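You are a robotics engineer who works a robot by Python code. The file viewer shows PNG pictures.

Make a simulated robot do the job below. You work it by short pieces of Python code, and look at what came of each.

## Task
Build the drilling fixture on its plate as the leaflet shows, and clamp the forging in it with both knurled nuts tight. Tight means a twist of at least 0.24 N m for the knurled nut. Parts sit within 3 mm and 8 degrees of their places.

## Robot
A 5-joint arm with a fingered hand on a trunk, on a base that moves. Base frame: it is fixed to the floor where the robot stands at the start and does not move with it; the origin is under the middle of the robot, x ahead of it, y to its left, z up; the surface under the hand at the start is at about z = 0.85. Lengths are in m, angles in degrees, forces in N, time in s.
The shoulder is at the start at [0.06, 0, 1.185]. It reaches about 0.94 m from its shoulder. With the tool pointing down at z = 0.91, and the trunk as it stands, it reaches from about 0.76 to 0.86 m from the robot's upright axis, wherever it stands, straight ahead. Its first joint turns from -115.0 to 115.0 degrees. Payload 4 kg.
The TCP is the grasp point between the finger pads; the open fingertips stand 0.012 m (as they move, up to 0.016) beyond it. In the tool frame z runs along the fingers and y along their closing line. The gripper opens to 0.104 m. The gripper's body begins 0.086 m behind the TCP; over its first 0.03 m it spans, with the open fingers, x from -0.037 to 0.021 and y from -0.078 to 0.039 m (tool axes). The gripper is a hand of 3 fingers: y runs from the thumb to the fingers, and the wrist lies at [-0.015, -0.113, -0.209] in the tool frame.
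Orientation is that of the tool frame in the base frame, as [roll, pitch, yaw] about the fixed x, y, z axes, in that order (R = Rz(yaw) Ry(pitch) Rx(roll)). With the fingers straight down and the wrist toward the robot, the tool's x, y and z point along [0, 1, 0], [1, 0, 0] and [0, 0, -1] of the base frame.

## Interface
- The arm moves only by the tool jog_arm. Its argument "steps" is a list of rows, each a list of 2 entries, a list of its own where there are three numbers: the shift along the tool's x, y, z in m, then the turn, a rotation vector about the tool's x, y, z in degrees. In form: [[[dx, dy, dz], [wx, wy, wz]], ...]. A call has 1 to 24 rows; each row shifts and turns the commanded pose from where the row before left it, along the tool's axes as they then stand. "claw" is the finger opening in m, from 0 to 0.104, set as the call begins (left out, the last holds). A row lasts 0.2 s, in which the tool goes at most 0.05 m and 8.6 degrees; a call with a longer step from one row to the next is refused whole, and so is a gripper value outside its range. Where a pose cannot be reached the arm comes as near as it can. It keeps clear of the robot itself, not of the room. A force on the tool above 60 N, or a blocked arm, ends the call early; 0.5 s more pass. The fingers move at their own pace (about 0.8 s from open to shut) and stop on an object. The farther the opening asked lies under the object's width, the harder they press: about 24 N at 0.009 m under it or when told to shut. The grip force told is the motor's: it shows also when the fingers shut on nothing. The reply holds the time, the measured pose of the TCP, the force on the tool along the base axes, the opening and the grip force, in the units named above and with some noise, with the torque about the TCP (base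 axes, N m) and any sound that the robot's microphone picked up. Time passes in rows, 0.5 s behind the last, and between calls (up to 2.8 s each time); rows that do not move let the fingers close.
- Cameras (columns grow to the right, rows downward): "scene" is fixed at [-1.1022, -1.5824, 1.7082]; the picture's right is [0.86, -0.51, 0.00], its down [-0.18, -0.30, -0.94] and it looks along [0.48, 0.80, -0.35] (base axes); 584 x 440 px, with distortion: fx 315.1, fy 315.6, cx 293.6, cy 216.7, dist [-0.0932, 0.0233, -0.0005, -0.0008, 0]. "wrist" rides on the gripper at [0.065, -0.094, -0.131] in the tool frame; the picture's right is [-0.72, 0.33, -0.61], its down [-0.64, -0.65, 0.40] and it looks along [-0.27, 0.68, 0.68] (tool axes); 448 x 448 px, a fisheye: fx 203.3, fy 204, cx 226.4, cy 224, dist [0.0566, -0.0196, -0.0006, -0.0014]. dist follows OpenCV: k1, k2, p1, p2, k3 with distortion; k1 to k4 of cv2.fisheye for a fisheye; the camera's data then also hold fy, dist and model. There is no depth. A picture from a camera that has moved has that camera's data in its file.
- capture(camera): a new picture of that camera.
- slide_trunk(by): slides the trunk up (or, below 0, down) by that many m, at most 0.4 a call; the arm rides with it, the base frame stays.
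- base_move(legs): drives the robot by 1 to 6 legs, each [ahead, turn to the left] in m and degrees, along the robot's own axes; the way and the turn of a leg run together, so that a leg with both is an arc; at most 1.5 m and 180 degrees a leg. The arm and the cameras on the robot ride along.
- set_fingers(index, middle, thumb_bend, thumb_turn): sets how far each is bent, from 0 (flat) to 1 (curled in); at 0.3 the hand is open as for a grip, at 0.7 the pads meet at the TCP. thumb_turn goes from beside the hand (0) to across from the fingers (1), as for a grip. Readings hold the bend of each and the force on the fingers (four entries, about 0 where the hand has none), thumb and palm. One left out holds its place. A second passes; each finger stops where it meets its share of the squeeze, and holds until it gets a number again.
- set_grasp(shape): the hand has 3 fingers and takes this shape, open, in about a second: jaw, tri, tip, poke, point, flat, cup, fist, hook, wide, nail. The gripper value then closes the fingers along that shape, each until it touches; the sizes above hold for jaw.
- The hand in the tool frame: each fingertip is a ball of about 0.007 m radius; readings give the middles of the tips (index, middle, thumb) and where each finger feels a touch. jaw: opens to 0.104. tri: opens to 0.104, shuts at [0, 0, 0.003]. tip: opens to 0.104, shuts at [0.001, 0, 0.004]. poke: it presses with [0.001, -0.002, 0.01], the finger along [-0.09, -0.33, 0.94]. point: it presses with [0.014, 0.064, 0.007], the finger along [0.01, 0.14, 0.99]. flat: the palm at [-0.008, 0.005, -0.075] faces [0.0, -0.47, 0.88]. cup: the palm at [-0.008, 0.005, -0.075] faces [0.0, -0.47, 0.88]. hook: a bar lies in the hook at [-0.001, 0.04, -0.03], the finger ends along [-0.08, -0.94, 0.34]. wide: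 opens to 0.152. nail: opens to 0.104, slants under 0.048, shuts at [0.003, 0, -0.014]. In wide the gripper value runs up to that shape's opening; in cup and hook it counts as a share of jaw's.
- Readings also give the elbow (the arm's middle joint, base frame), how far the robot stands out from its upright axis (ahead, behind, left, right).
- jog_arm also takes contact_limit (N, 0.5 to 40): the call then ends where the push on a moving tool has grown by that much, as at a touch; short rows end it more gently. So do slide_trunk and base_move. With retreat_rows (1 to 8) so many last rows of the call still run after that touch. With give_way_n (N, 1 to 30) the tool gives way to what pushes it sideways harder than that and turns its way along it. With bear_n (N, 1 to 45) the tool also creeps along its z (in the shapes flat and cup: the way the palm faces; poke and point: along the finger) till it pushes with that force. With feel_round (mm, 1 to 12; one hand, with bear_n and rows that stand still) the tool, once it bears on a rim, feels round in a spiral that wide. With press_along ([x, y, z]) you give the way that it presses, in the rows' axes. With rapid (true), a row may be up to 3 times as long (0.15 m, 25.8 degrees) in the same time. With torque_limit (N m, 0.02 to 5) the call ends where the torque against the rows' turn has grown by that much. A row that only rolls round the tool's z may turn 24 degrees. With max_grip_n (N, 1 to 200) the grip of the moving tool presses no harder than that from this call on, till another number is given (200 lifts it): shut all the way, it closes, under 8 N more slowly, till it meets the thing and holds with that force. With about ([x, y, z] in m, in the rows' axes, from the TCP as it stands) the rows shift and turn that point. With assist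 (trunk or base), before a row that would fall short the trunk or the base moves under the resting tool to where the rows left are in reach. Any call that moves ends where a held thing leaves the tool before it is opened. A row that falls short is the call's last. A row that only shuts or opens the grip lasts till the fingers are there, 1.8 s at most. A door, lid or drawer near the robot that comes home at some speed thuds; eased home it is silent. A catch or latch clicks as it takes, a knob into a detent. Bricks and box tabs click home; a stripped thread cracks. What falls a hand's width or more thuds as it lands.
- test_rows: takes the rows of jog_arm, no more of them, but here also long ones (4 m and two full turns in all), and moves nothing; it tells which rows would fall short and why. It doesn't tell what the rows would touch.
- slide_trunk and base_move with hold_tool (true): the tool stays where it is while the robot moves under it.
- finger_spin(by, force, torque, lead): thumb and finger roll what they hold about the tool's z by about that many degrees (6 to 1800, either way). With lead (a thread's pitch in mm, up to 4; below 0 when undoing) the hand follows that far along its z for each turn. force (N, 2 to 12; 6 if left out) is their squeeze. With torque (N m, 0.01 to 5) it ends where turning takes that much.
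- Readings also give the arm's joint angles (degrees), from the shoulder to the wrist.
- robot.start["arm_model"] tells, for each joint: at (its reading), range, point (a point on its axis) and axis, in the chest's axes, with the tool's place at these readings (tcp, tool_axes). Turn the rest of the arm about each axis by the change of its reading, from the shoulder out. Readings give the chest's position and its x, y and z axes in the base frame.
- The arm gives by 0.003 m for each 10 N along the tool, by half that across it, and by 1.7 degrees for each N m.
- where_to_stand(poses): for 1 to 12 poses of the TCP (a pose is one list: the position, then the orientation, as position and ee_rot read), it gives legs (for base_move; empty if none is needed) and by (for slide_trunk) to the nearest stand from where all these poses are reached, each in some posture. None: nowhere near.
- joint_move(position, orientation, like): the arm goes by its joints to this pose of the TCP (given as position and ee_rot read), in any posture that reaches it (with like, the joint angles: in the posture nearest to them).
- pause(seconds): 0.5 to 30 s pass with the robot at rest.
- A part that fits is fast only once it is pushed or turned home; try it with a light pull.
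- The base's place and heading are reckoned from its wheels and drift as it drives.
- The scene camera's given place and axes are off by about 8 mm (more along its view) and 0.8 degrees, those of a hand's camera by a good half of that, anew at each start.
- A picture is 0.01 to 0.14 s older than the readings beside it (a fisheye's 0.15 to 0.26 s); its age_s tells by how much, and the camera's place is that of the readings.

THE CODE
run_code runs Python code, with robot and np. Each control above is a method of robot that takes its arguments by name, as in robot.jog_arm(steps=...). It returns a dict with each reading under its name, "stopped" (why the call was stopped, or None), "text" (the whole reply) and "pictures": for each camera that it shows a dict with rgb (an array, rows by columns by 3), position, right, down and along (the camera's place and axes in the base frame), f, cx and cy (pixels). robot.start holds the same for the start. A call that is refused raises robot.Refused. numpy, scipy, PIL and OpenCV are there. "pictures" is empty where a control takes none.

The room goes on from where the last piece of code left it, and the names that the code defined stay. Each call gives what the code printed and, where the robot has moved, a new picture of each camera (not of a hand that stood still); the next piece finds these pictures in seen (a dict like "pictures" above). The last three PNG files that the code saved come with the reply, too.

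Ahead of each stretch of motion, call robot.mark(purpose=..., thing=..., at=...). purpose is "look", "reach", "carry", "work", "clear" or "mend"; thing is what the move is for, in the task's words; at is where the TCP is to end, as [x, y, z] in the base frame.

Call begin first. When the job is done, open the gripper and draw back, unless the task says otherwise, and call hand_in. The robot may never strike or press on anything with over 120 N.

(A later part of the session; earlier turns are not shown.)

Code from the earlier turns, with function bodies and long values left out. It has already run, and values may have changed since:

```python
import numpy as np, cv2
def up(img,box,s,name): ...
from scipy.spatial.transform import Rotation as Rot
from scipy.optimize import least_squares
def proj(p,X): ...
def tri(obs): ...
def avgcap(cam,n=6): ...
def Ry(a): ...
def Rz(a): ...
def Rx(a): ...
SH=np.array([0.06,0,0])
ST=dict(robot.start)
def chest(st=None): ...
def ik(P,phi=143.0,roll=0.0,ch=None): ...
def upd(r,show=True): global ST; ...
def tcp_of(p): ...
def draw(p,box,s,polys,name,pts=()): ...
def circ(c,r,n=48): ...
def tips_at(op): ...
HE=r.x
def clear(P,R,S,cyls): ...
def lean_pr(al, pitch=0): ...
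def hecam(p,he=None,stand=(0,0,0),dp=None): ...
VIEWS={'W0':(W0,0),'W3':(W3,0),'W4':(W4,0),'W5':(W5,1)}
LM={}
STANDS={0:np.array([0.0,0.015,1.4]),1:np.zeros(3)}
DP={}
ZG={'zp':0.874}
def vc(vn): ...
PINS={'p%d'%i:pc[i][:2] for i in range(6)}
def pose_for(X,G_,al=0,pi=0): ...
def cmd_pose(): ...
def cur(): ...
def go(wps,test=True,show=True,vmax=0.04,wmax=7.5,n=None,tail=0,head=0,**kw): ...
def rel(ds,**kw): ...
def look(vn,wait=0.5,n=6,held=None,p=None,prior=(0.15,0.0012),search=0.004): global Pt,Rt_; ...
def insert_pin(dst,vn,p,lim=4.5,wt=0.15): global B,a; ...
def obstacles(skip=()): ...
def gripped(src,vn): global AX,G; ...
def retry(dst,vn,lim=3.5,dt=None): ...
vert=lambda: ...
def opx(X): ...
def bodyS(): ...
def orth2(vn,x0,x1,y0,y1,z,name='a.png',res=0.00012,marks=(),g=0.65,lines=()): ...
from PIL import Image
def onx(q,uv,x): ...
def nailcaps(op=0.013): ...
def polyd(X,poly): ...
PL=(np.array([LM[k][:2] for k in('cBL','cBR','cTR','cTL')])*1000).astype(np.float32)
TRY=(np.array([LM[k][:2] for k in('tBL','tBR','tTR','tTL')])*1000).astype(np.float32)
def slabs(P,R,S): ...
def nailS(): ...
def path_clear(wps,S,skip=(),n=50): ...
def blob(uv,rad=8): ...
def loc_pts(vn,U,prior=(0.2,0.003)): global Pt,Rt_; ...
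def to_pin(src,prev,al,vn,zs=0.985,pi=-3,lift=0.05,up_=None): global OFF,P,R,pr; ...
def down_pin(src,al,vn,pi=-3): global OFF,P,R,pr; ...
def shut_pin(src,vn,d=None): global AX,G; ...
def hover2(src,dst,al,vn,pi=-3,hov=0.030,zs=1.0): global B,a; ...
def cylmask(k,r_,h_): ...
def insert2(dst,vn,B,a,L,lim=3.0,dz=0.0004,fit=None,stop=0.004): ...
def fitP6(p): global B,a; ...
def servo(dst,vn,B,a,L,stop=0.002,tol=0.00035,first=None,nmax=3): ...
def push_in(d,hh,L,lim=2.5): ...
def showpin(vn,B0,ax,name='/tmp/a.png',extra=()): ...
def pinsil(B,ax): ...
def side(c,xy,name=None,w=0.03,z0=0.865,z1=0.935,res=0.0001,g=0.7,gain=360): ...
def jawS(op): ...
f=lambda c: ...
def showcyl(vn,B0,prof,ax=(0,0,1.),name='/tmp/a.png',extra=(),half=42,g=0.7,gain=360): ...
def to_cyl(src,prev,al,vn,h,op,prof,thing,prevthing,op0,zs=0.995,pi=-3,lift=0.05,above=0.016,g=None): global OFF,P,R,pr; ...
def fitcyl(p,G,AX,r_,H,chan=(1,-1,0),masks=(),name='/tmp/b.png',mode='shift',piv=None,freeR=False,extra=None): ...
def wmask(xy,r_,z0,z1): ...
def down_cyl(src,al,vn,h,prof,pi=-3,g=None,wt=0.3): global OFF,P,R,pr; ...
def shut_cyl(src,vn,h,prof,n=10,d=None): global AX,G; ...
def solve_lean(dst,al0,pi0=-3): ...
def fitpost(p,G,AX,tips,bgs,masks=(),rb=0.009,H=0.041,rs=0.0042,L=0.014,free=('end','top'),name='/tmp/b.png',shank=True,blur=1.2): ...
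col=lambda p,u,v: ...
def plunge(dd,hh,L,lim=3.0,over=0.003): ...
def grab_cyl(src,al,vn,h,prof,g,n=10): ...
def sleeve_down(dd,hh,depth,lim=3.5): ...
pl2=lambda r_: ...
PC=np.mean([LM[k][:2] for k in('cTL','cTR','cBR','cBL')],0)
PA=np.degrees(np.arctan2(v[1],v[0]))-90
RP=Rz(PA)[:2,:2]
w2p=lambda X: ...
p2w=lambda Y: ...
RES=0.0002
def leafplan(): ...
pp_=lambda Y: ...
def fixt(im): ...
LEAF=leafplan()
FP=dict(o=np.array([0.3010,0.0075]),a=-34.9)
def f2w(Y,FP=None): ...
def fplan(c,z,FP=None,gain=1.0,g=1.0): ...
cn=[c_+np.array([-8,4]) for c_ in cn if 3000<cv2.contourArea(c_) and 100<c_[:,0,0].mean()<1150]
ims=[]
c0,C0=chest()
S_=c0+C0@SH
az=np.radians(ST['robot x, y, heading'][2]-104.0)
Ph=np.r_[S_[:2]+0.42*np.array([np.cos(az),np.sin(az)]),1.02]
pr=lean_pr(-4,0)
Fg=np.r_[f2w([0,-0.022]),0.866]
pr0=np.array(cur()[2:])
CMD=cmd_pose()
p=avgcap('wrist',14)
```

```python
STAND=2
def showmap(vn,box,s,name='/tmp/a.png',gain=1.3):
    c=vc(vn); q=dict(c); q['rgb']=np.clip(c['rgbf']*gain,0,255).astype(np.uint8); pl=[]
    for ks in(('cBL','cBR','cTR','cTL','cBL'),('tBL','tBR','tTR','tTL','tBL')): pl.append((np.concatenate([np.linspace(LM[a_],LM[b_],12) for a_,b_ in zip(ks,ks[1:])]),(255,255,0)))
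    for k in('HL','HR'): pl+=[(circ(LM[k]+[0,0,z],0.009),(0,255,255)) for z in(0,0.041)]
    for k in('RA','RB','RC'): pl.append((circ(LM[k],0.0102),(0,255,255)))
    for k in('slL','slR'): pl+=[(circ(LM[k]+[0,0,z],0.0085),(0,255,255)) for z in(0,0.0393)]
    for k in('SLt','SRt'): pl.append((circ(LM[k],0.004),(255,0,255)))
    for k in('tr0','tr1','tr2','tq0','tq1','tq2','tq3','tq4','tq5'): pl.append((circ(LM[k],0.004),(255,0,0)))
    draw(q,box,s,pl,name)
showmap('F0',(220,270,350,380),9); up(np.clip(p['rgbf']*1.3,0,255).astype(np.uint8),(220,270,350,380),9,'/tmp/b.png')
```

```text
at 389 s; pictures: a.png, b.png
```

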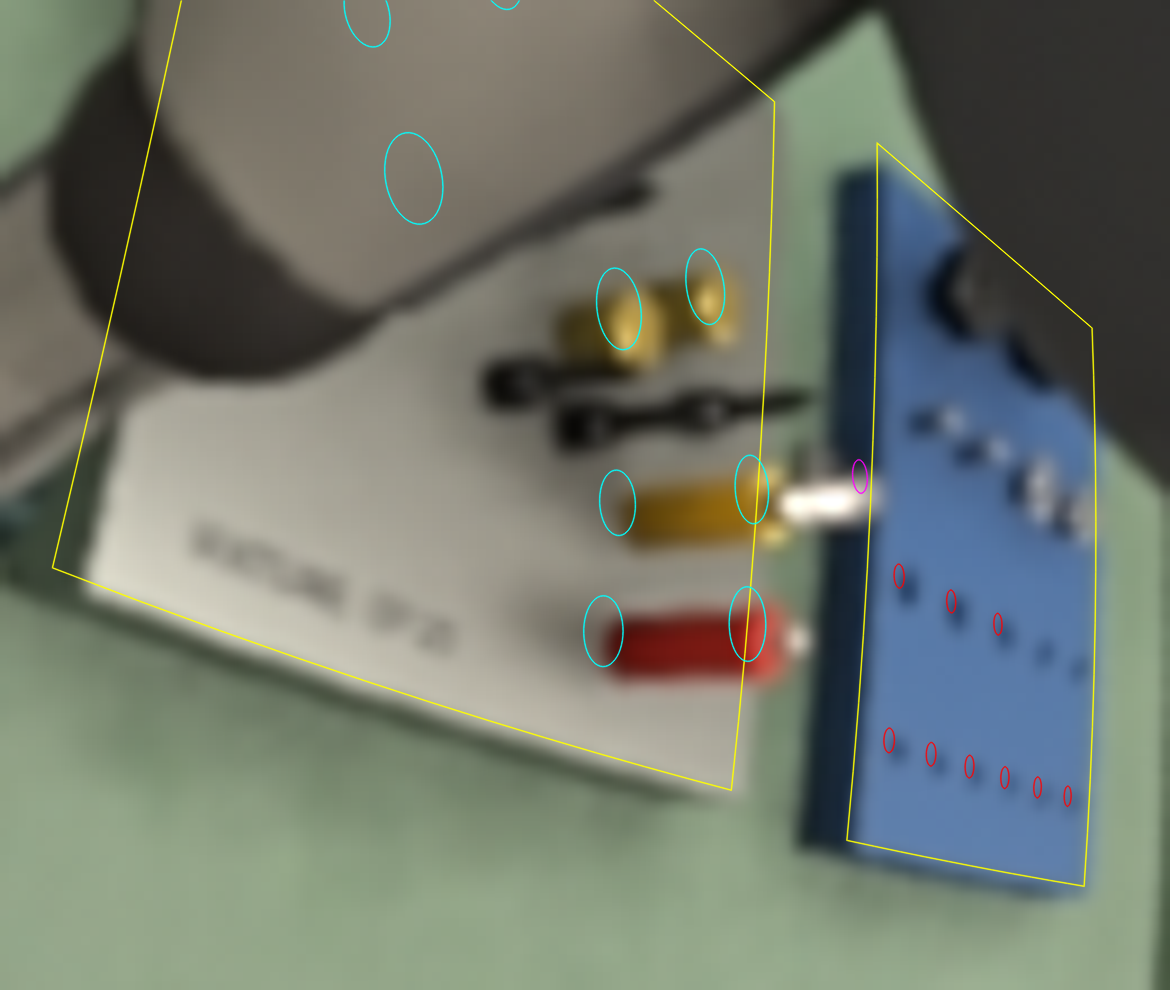

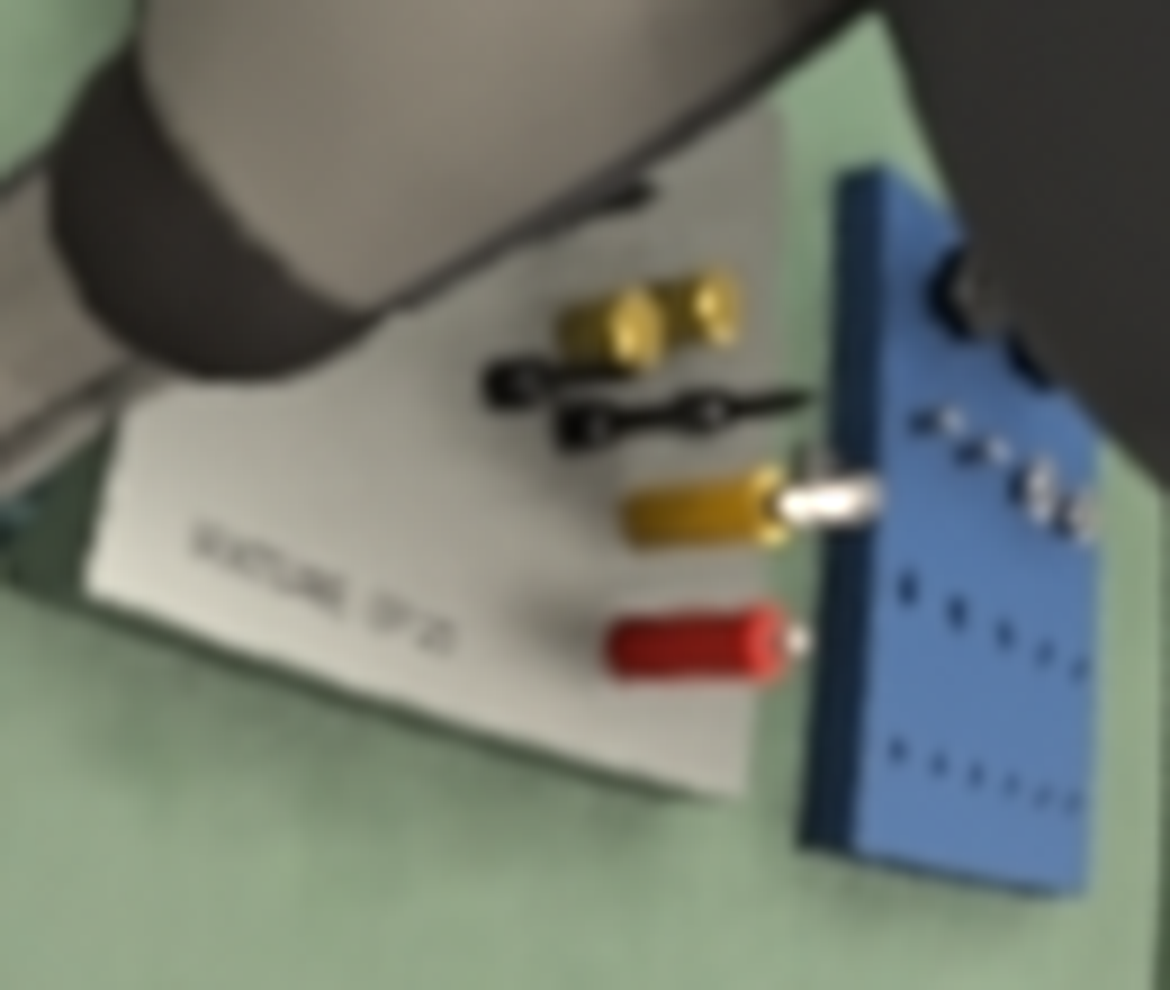

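```python
def fit_stand(vn,obs):
    p=VIEWS[vn][0]; X=np.array([o[0] for o in obs]); U=np.array([o[1] for o in obs]); st=VIEWS[vn][1]
    f=lambda x:np.r_[((proj(hecam(p,HE,x[:3],np.r_[x[3:5],0,0,0,x[5]]),X)-U)/0.3).ravel(),x[3:5]/np.radians(0.12),x[5]/0.001]
    r=least_squares(f,np.r_[STANDS[st],0,0,0],loss='soft_l1',x_scale=[.001,.001,.1,.002,.002,.001]); STANDS[st]=r.x[:3]; DP[vn]=np.r_[r.x[3:5],0,0,0,r.x[5]]
    print('stand',r.x.round(4),'res',np.linalg.norm(proj(vc(vn),X)-U,axis=1).round(2))
def rebase():
    """re-express the whole map in the frame of the present stand"""
    global PC,PA,RP,PL,TRY
    s=STANDS[STAND].copy(); Z=Rz(-s[2]); T=lambda X:(Z@(np.r_[X[:2],0]-[s[0],s[1],0]))[:2]
    for k in LM: LM[k]=np.r_[T(LM[k]),LM[k][2]]
    for k in PINS: PINS[k]=T(PINS[k])
    for k in STANDS: STANDS[k]=np.r_[T(STANDS[k][:2]),STANDS[k][2]-s[2]]
    PC=T(PC); PA-=s[2]; RP=Rz(PA)[:2,:2]; FP['o']=T(FP['o']); FP['a']-=s[2]
    PL=(np.array([LM[k][:2] for k in('cBL','cBR','cTR','cTL')])*1000).astype(np.float32); TRY=(np.array([LM[k][:2] for k in('tBL','tBR','tTR','tTL')])*1000).astype(np.float32)
def true_of(vn):
    P,R=tcp_of(VIEWS[vn][0]); d=DP[vn]; s=STANDS[VIEWS[vn][1]]; Z=Rz(s[2]); return Z@(P+d[3:])+[s[0],s[1],0],Z@Rot.from_rotvec(d[:3]).as_matrix()@R
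z9=lambda a,b:(np.array([a,b])+.5)/9-.5+[220,270]
fit_stand('F0',[(LM['cBL'],z9(84,594)),(LM['cBR'],z9(744,796)),(LM['tTL'],z9(884,166)),(LM['tBL'],z9(856,853)),(LM['tr0'],z9(906,590)),(LM['tr1'],z9(956,613)),(LM['tr2'],z9(1003,636)),(LM['tq0'],z9(897,750)),(LM['tq2'],z9(976,776)),(LM['tq4'],z9(1044,797)),(LM['RB'],z9(636,330)),(LM['RC'],z9(718,306)),(LM['HR']+[0,0,0.041],z9(766,643)),(LM['slR']+[0,0,0.0393],z9(770,508)),(LM['SRt'],z9(876,495))])
rebase(); showmap('F0',(220,270,350,380),9); print(FP,PA)
im=fixt(fplan(vc('F0'),0.862,gain=1.0,g=1.1)); Image.fromarray(im[80:800]).save('/tmp/b.png')
```

```text
stand [ 0.0044  0.0087  0.0374 -0.002  -0.0007  0.    ] res [0.1  0.78 0.71 0.23 0.17 0.25 0.11 0.2  0.09 0.18 0.04 0.24 0.4  0.34 0.25]
{'o': array([0.3069, 0.0072]), 'a': np.float64(-34.93742686951655)} -14.127690979578546
at 389 s; pictures: a.png, b.png
```

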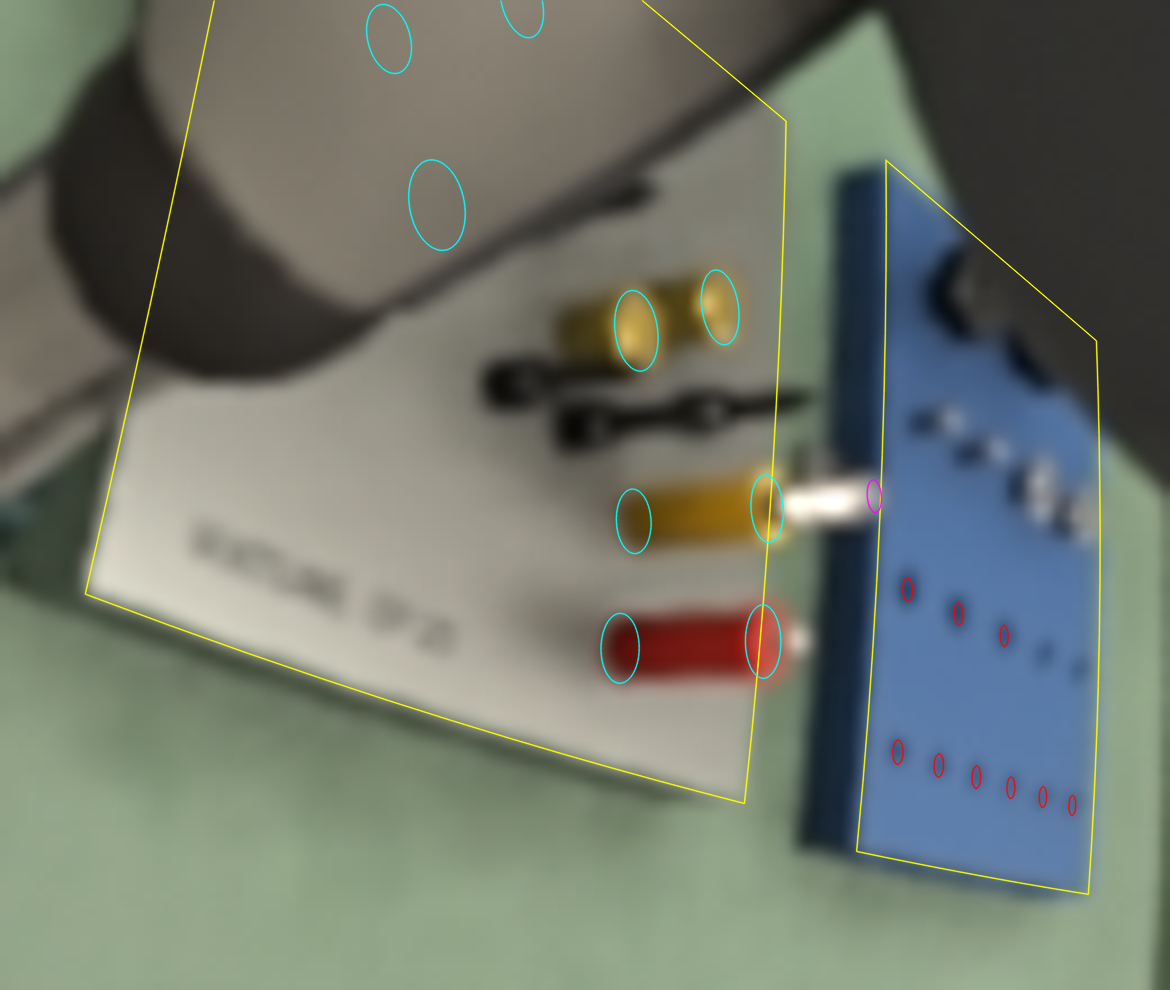

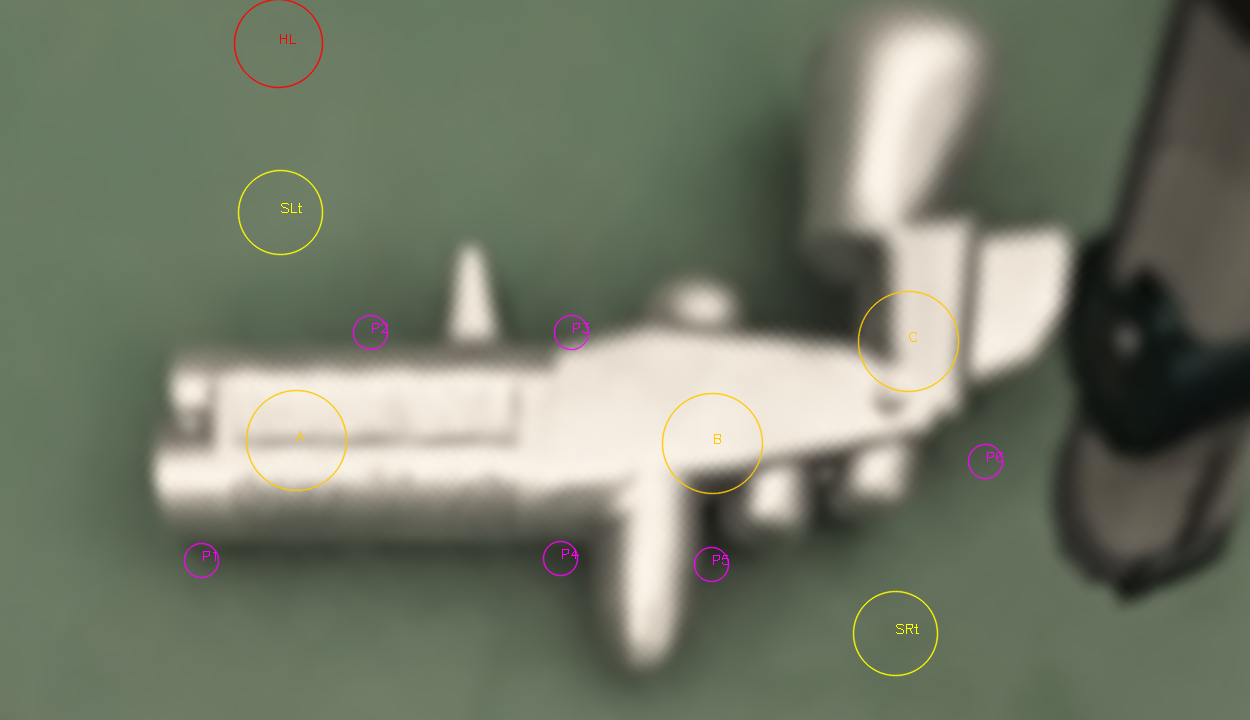

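```python
def pl2uv(vn,z,a,b):
    Y=np.array([0.1-(b+80)*RES,0.125-a*RES]); return (vc(vn),proj(vc(vn),np.r_[f2w(Y),z])[0])
w2f=lambda X:(np.asarray(X)[...,:2]-FP['o'])@Rz(FP['a'])[:2,:2]
fe={'spike':[('F0',.862,470,247),('W3',.862,465,262),('W0',.862,465,268),('P1a',.873,515,272),('HLa',.873,528,253)],
'cone':[('F0',.862,645,662),('P1a',.873,712,645),('HLa',.873,712,615),('W0',.862,650,660)],
'pip':[('F0',.862,888,400),('P1a',.873,878,423),('HLa',.873,878,423)],
'lugNE':[('F0',.862,1066,232),('W3',.862,1072,255),('P1a',.873,1060,255),('HLa',.873,1066,243),('W0',.862,1045,252)],
'lugSW':[('F0',.862,976,378),('P1a',.873,970,395),('HLa',.873,972,382),('W0',.862,962,400)],
'padE':[('F0',.862,518,410),('P1a',.873,528,442),('HLa',.873,528,435)],
'padW':[('F0',.862,218,405),('P1a',.873,238,435),('HLa',.873,240,433),('W3',.862,208,435)],
'boss1':[('F0',.862,772,505),('P1a',.873,822,508),('HLa',.873,822,492),('W0',.862,768,520)],
'boss2':[('F0',.862,875,478),('P1a',.873,918,485),('HLa',.873,915,468),('W0',.862,868,497)],
'bossF':[('F0',.862,700,300),('W3',.862,695,322),('P1a',.873,735,335),('HLa',.873,750,322),('W0',.862,692,332)]}
for k,o in fe.items():
    X,e=tri([pl2uv(*a_) for a_ in o]); print(k,(w2f(X)*1e3).round(1),'z %.1f'%(X[2]*1e3),np.round(e,1))
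c=vc('L18'); ims=[side(c,f2w([0.01,-0.055]),w=0.07,z0=0.84,z1=0.90,res=0.00015,gain=250,g=1)]
c=vc('L20'); ims+=[side(c,f2w([0.01,-0.055]),w=0.07,z0=0.84,z1=0.90,res=0.00015,gain=250,g=1)]
Image.fromarray(np.concatenate(ims,0)).save('/tmp/a.png')
s=avgcap('scene',12); up(s['rgb'],(330,215,400,262),14,'/tmp/b.png')
```

```text
spike [31.2 31.7] z 865.5 [1.  1.  0.3 0.5 0.5]
cone [-48.   -4.2] z 861.8 [0.2 0.4 0.9 0.4]
pip [ -0.8 -49.6] z 872.1 [0.1 0.1 0.2]
lugNE [ 33.7 -84.3] z 869.0 [0.5 0.6 0.3 0.4 0.5]
lugSW [  5.3 -66.9] z 870.1 [0.5 0.4 0.8 0.2]
padE [-3.6 21.5] z 871.8 [0.8 0.7 0.2]
padW [-2.5 81.6] z 870.6 [1.7 0.4 0.8 2.1]
boss1 [-19.1 -29.2] z 864.1 [0.8 0.8 0.6 0.3]
boss2 [-14.1 -49.3] z 864.6 [0.9 1.1 0.5 0.5]
bossF [ 18.5 -13.9] z 865.9 [2.  1.5 1.  2.1 0.2]
at 389 s; pictures: a.png, b.png
```

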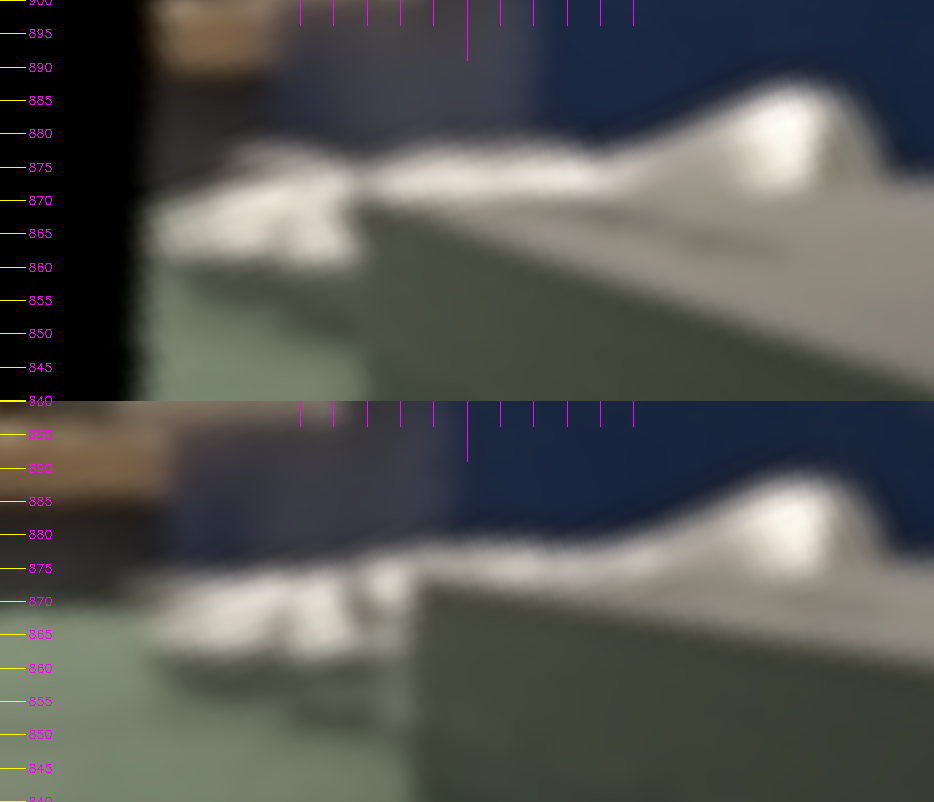

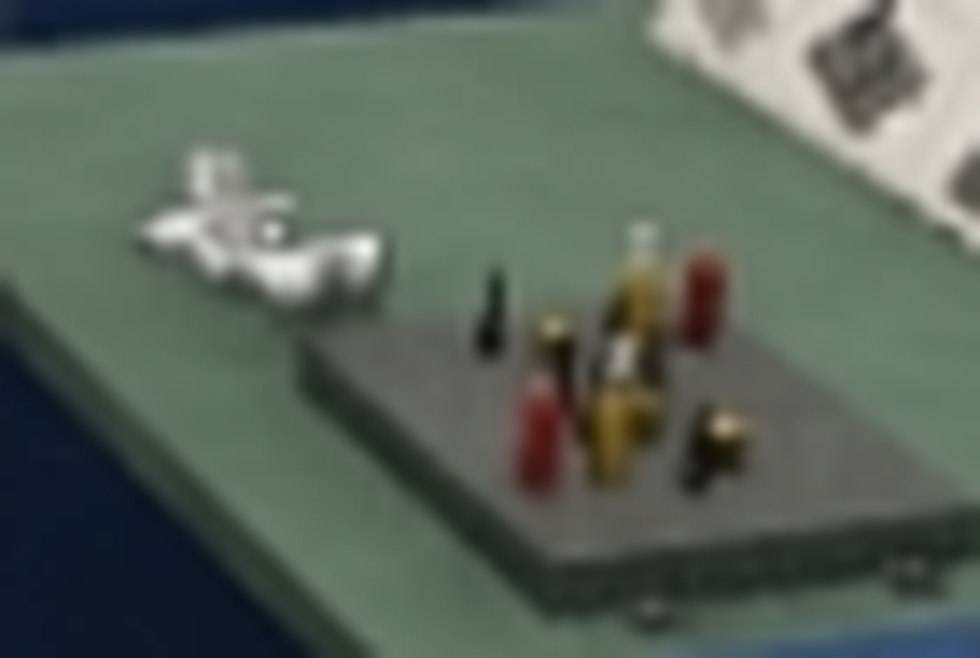

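```python
Xg=np.r_[f2w([0.003,-0.023]),0.862]; P,R,pr,q=pose_for(Xg,np.array([-0.0025,0,0.0036]),-8,0); print(P,q.round(1),'closing in forging frame',np.degrees(np.arctan2(R[1,1],R[0,1]))-FP['a'])
OFF=np.array([-0.001,-0.0005,0])
go([np.r_[P+[0,0,0.055],pr]],vmax=0.035,claw=0.085)
upd(robot.pause(seconds=0.5),False); p=avgcap('wrist',16); VIEWS['F1']=(p,STAND); DP['F1']=np.zeros(6); Pt,Rt_=true_of('F1')
up(np.clip((p['rgbf']/255)**1.2*280,0,255).astype(np.uint8),(80,160,280,340),6,'/tmp/a.png')
im=fixt(fplan(vc('F1'),0.862,gain=1.0,g=1.1)); Image.fromarray(im[30:800]).save('/tmp/b.png')
```

```text
[ 0.2971 -0.0105  0.8652] [105.7  58.5   0.  125.1   0.  -41.4 -13.1] closing in forging frame 17.78839158466519
clock: 391.1 | position: [0.2968, -0.0104, 0.9218] | ft_force: [0.2, 0.7, 0.0] | torque: [-0.02, 0.02, 0.01] | grip_width: 0.0803 | finger_force: 0.0 | bend: [0.38, 0.41, 0.41, 0.99] | finger forces: [0.0, 0.1, 0.1, 0.1, 0.0, 0.0] | fingertips: [[0.0055, 0.0457, 0.0063], [-0.0116, 0.0443, 0.0039], [-0.0003, -0.0372, 0.0039]] | rot [-180.0, 7.8, 72.9] | cmd [ 0.2981 -0.01    0.9202]
at 392 s; pictures: scene, wrist, a.png, b.png
```

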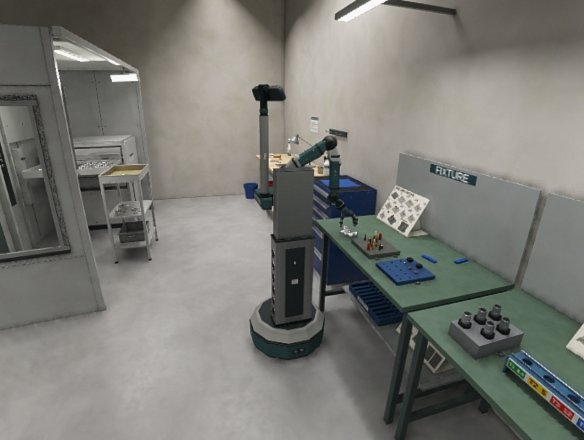

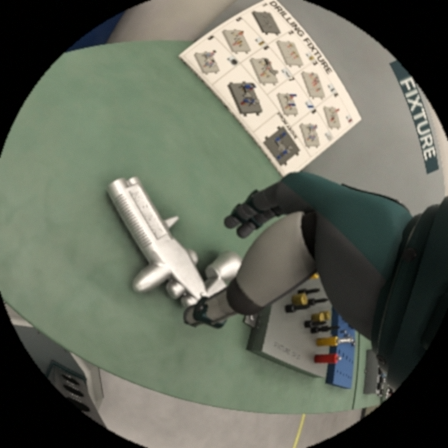

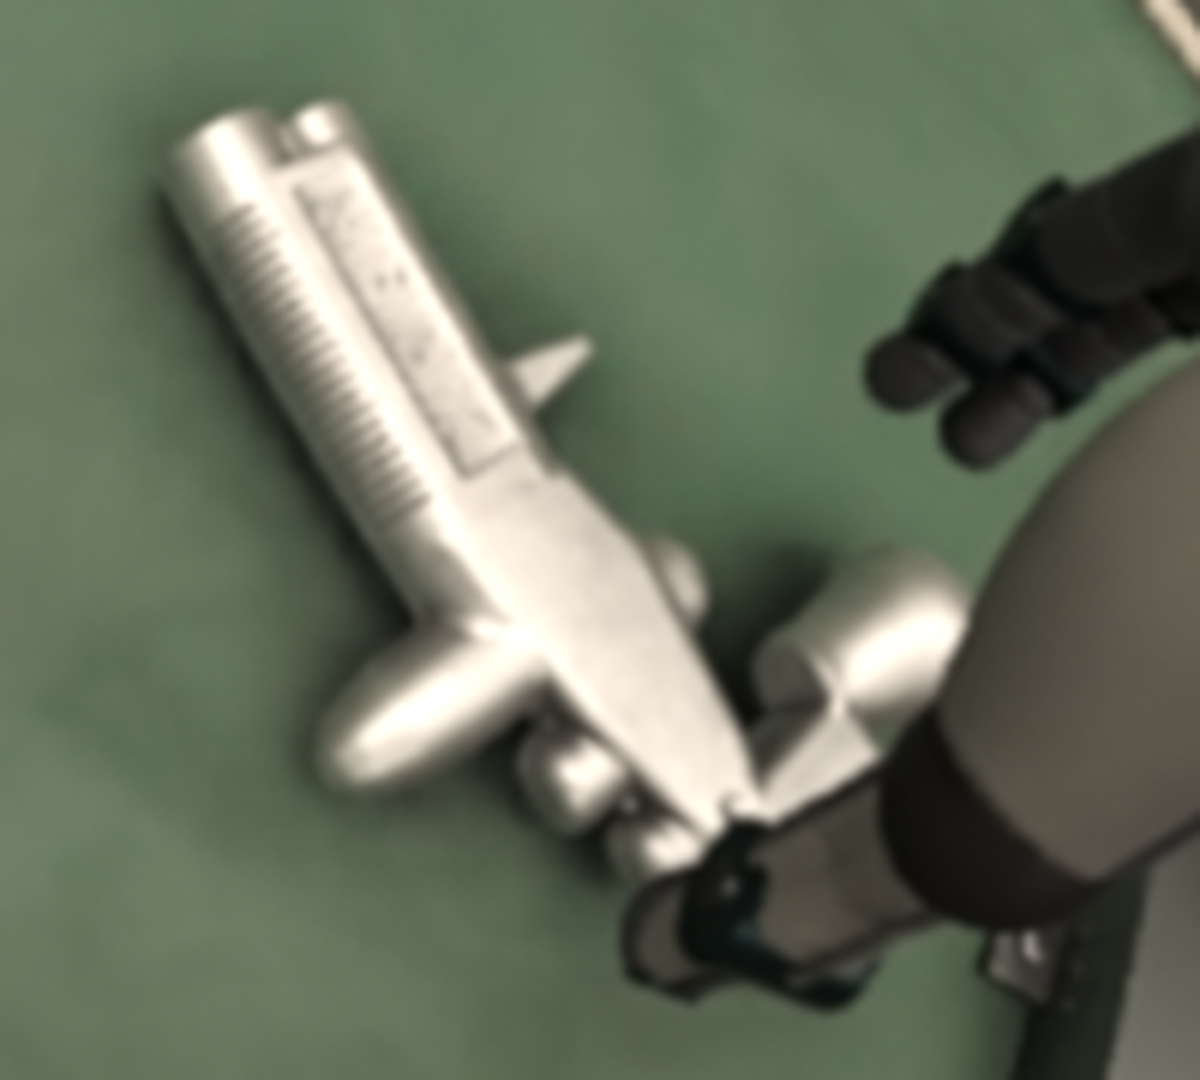

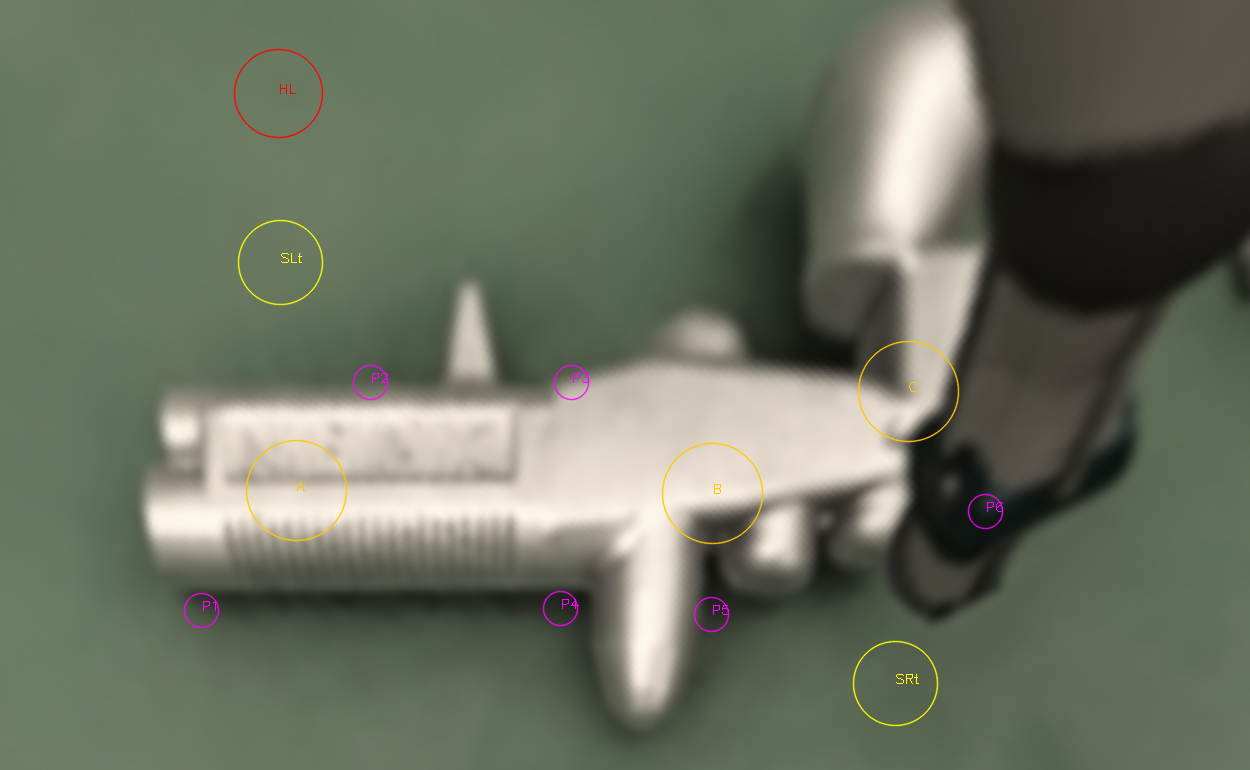

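```python
TH=np.array([-0.0285,-0.032]); gT=np.array([0.0007,-0.030,0.003])
def thf(R): return np.degrees(np.arctan2(R[1,1],R[0,1]))-FP['a']
from scipy.optimize import brentq
Xt=np.r_[f2w(TH),0.8605]; alF=brentq(lambda a_:thf(pose_for(Xt,gT,a_,-3)[1])-22.5,-25,0); PF,RF,prF,q=pose_for(Xt,gT,alF,-3); print(alF,PF,q.round(1))
T=tips_at(0.046); Tw=PF+T@RF.T; print('tips in forging frame',(w2f(Tw)*1e3).round(1),Tw[:,2].round(4))
# the same grip at the fixture, forging level
def place_pose(P,R,tilt=4.0):
    Fo=np.r_[FP['o'],0.8625]; RFb=Rz(FP['a'])@Ry(-tilt); RFp=Rz(PA); To=np.r_[PC,ZG['zp']+0.0194+0.011]
    return To+RFp@RFb.T@(P-Fo),RFp@RFb.T@R
Pp,Rp=place_pose(PF,RF); ob=obstacles()
for op in(0.046,0.054):
    S=jawS(op); print(op,[(k,round(min(clear(Pp+[0,0,z],Rp,S,{k:ob[k]})[0] for z in(0,.005,.01,.02,.03,.04))*1e3,1)) for k in('P3','P4','P5','SRt','slR','HR')])
c=vc('F1'); im=fixt(fplan(c,0.862,gain=1.0,g=1.1))
for op in(0.046,0.062):
    for t in PF+tips_at(op)@RF.T: cv2.circle(im,pp_(w2f(t)),35,(0,255,255) if op<0.05 else (0,0,255),1)
im2=fixt(fplan(vc('W3'),0.863,gain=1.0,g=1.1))
for t in PF+tips_at(0.046)@RF.T: cv2.circle(im2,pp_(w2f(t)),35,(0,255,255),1)
Image.fromarray(np.concatenate([im[200:800,400:1100],im2[200:800,400:1100]],1)).save('/tmp/a.png')
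```

```text
-12.185470958318552 [ 0.2943 -0.0091  0.8651] [105.2  59.9   0.  126.9   0.  -48.4 -18.5]
tips in forging frame [[ 24.7  -4.6]
 [ 31.8 -19.9]
 [-28.7 -32.1]] [0.8615 0.8652 0.8605]
0.046 [('P3', np.float64(2.9)), ('P4', np.float64(31.8)), ('P5', np.float64(2.2)), ('SRt', np.float64(12.1)), ('slR', np.float64(9.1)), ('HR', np.float64(28.2))]
0.054 [('P3', np.float64(5.0)), ('P4', np.float64(33.6)), ('P5', np.float64(4.5)), ('SRt', np.float64(10.7)), ('slR', np.float64(6.7)), ('HR', np.float64(25.4))]
at 392 s; pictures: a.png
```

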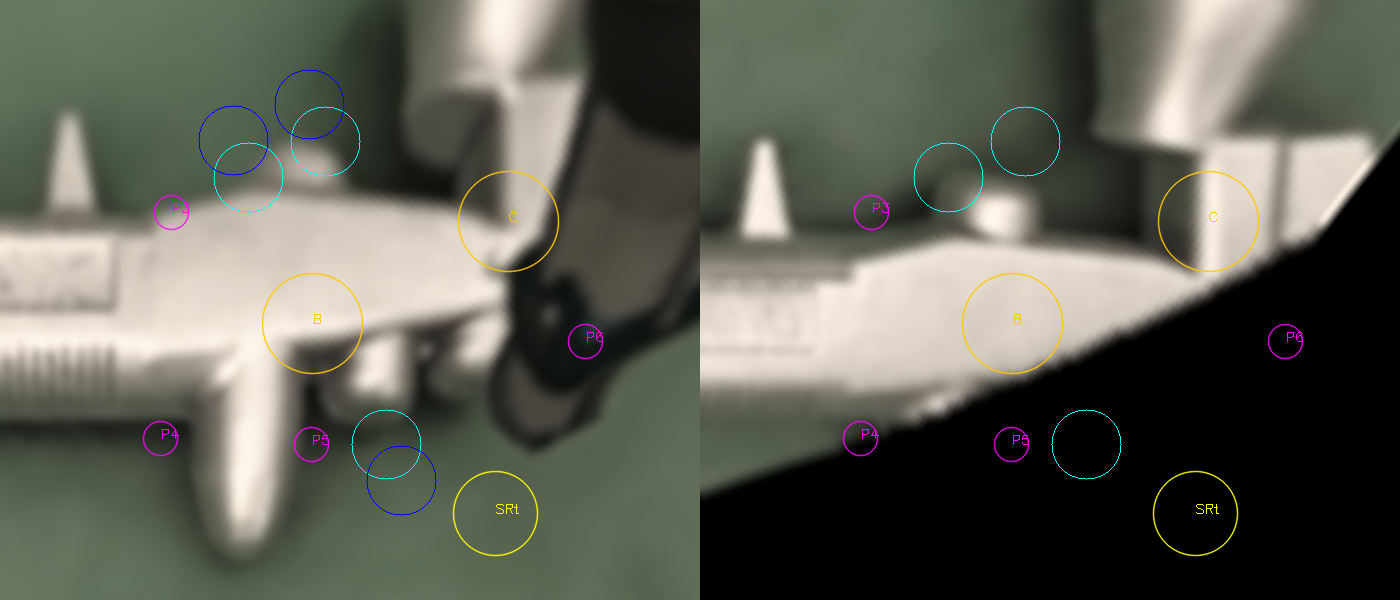

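```python
import inspect
p=avgcap('wrist',6)
q=dict(p); img=np.clip(p['rgbf']*1.2,0,255).astype(np.uint8)
up(img,(0,0,448,448),2.4,'/tmp/a.png')
s=avgcap('scene',4); up(np.clip(s['rgbf']*1.1,0,255).astype(np.uint8),(200,100,450,300),4,'/tmp/b.png')
print(type(LEAF))
try:
    print(LEAF.shape)
except Exception as e: print(e)
```

```text
<class 'numpy.ndarray'>
(1000, 1250, 3)
at 392 s; pictures: a.png, b.png
```

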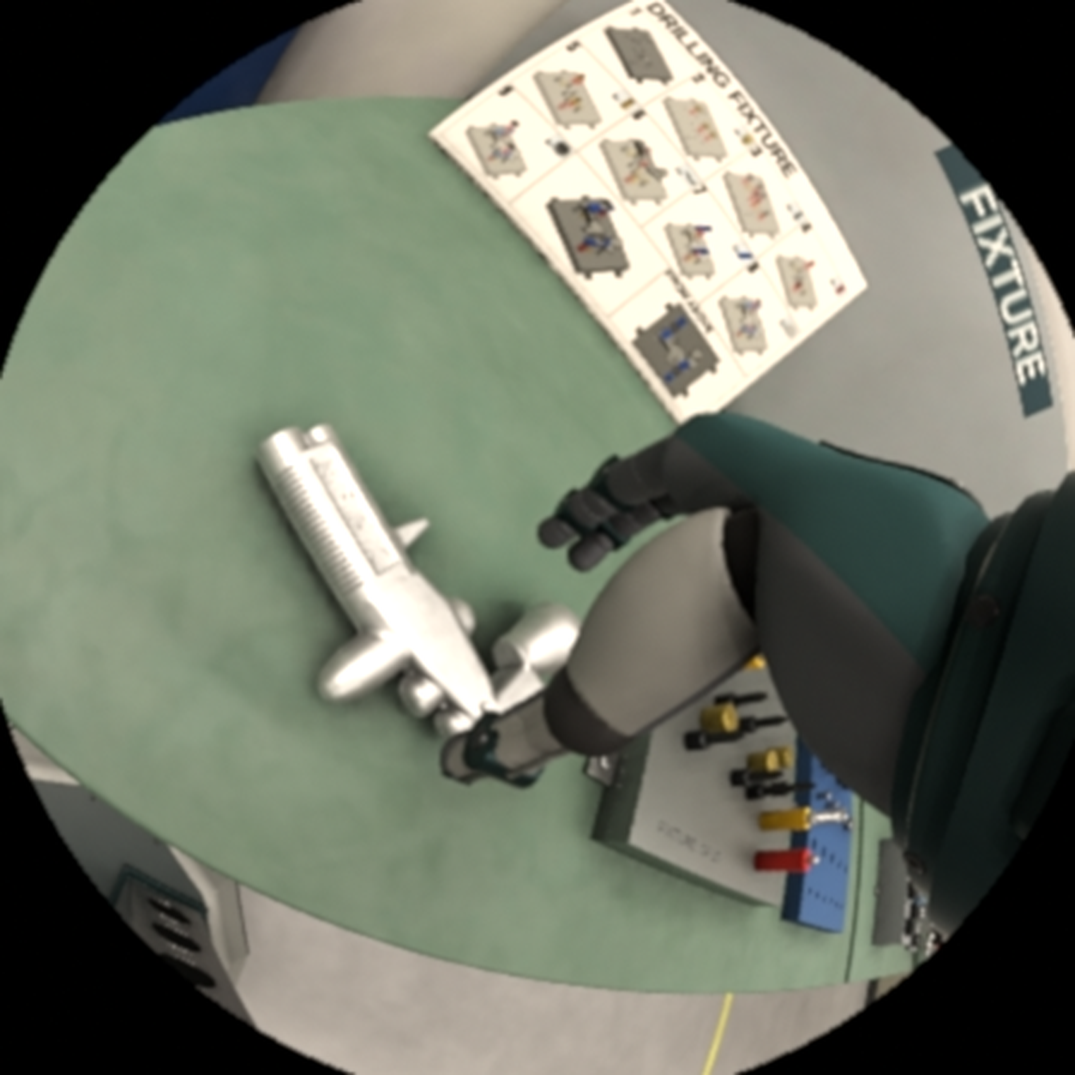

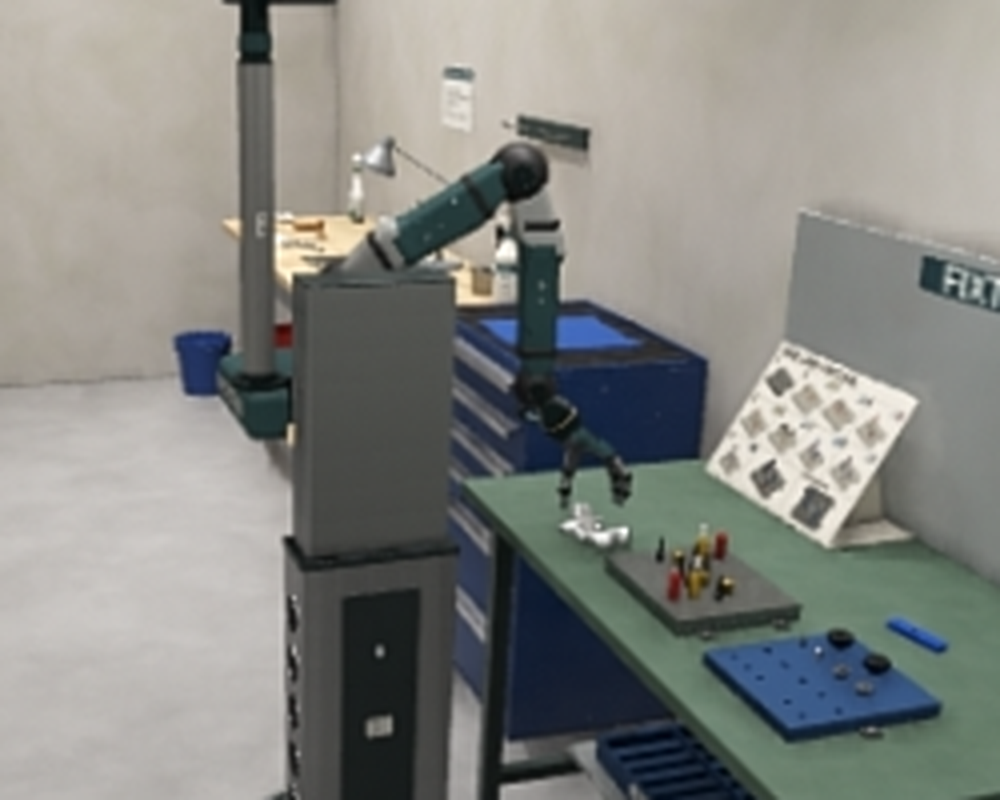

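```python
Image.fromarray(LEAF).save('/tmp/a.png')
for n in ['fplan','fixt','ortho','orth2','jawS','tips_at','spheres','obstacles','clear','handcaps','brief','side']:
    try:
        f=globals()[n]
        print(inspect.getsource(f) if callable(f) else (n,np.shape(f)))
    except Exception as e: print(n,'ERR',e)
```

```text
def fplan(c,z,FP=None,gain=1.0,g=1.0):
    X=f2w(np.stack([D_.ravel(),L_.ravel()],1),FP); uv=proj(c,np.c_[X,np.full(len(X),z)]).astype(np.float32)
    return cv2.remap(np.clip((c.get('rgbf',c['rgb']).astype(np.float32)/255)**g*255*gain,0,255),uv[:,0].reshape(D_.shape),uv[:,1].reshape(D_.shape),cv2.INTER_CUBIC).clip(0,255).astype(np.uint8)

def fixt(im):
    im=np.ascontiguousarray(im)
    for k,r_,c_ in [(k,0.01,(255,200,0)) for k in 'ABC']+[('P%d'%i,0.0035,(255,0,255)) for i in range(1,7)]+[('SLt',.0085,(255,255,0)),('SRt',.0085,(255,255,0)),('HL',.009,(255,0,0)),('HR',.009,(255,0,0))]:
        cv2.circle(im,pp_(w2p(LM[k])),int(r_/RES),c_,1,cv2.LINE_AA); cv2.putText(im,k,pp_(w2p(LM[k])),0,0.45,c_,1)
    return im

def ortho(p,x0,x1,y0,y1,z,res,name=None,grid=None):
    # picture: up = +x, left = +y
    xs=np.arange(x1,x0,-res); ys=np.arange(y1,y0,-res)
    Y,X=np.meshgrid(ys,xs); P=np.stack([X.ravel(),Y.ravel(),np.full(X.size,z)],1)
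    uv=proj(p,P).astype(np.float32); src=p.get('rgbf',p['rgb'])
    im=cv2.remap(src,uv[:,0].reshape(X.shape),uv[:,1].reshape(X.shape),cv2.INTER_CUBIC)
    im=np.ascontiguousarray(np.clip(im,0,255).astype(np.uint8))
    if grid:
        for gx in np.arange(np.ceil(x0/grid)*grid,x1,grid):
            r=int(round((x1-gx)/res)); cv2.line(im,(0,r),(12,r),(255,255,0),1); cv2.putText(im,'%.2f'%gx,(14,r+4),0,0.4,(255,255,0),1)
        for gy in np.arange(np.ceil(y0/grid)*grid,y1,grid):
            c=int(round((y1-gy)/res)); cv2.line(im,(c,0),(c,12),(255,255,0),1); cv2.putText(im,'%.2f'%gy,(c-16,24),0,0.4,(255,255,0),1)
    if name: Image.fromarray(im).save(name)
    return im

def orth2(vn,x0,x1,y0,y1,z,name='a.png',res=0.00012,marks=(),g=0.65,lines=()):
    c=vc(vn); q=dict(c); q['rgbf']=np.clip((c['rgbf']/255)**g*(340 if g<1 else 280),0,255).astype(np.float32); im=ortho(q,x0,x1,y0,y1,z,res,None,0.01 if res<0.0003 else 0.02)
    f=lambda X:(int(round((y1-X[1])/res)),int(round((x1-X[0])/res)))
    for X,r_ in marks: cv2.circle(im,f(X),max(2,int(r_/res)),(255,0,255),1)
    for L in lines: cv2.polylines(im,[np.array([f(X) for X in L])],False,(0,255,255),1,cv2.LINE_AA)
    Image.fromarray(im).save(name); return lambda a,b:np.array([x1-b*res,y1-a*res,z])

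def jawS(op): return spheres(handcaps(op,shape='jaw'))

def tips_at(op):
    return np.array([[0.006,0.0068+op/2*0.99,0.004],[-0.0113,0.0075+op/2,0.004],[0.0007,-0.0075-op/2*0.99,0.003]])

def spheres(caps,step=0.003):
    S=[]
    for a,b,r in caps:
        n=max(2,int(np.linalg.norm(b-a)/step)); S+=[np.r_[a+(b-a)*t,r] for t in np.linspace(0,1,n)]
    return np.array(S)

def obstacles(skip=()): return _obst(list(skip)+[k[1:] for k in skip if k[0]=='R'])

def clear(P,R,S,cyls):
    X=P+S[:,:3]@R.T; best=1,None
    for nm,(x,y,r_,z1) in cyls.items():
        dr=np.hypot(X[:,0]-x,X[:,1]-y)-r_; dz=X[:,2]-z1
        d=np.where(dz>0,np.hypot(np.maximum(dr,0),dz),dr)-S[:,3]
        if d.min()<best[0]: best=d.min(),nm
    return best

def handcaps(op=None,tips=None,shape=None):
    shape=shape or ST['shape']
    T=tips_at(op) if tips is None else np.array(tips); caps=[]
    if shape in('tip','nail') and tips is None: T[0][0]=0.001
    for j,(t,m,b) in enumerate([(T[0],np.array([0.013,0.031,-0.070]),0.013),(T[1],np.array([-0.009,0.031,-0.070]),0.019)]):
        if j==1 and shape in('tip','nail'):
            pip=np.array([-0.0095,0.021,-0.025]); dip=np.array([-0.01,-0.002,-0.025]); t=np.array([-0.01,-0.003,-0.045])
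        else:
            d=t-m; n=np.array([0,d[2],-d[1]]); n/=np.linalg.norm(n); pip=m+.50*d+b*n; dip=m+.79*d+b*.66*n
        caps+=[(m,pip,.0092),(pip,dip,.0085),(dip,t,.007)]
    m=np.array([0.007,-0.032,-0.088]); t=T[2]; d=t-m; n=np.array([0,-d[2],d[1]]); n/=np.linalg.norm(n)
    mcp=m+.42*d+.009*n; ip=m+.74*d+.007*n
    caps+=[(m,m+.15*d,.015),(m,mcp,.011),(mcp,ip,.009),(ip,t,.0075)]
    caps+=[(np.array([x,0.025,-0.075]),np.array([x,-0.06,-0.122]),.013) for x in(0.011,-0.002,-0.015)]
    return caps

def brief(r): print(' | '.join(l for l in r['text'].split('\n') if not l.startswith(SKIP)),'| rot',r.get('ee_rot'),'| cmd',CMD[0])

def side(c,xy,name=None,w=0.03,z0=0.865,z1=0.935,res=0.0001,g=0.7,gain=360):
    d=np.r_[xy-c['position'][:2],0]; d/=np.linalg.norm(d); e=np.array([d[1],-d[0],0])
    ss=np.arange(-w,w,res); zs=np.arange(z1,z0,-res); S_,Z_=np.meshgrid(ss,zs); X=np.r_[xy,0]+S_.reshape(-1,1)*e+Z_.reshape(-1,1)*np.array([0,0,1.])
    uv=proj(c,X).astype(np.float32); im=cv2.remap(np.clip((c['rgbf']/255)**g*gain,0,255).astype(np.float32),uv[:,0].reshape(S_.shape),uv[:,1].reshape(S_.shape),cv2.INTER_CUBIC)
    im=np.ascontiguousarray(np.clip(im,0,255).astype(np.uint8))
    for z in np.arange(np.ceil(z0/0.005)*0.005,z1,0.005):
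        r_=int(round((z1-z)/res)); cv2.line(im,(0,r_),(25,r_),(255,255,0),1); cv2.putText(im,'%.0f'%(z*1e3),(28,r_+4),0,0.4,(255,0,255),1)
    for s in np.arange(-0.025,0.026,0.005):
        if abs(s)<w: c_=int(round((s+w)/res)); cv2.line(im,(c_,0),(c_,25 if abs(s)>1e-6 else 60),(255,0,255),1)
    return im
at 392 s; pictures: a.png
```

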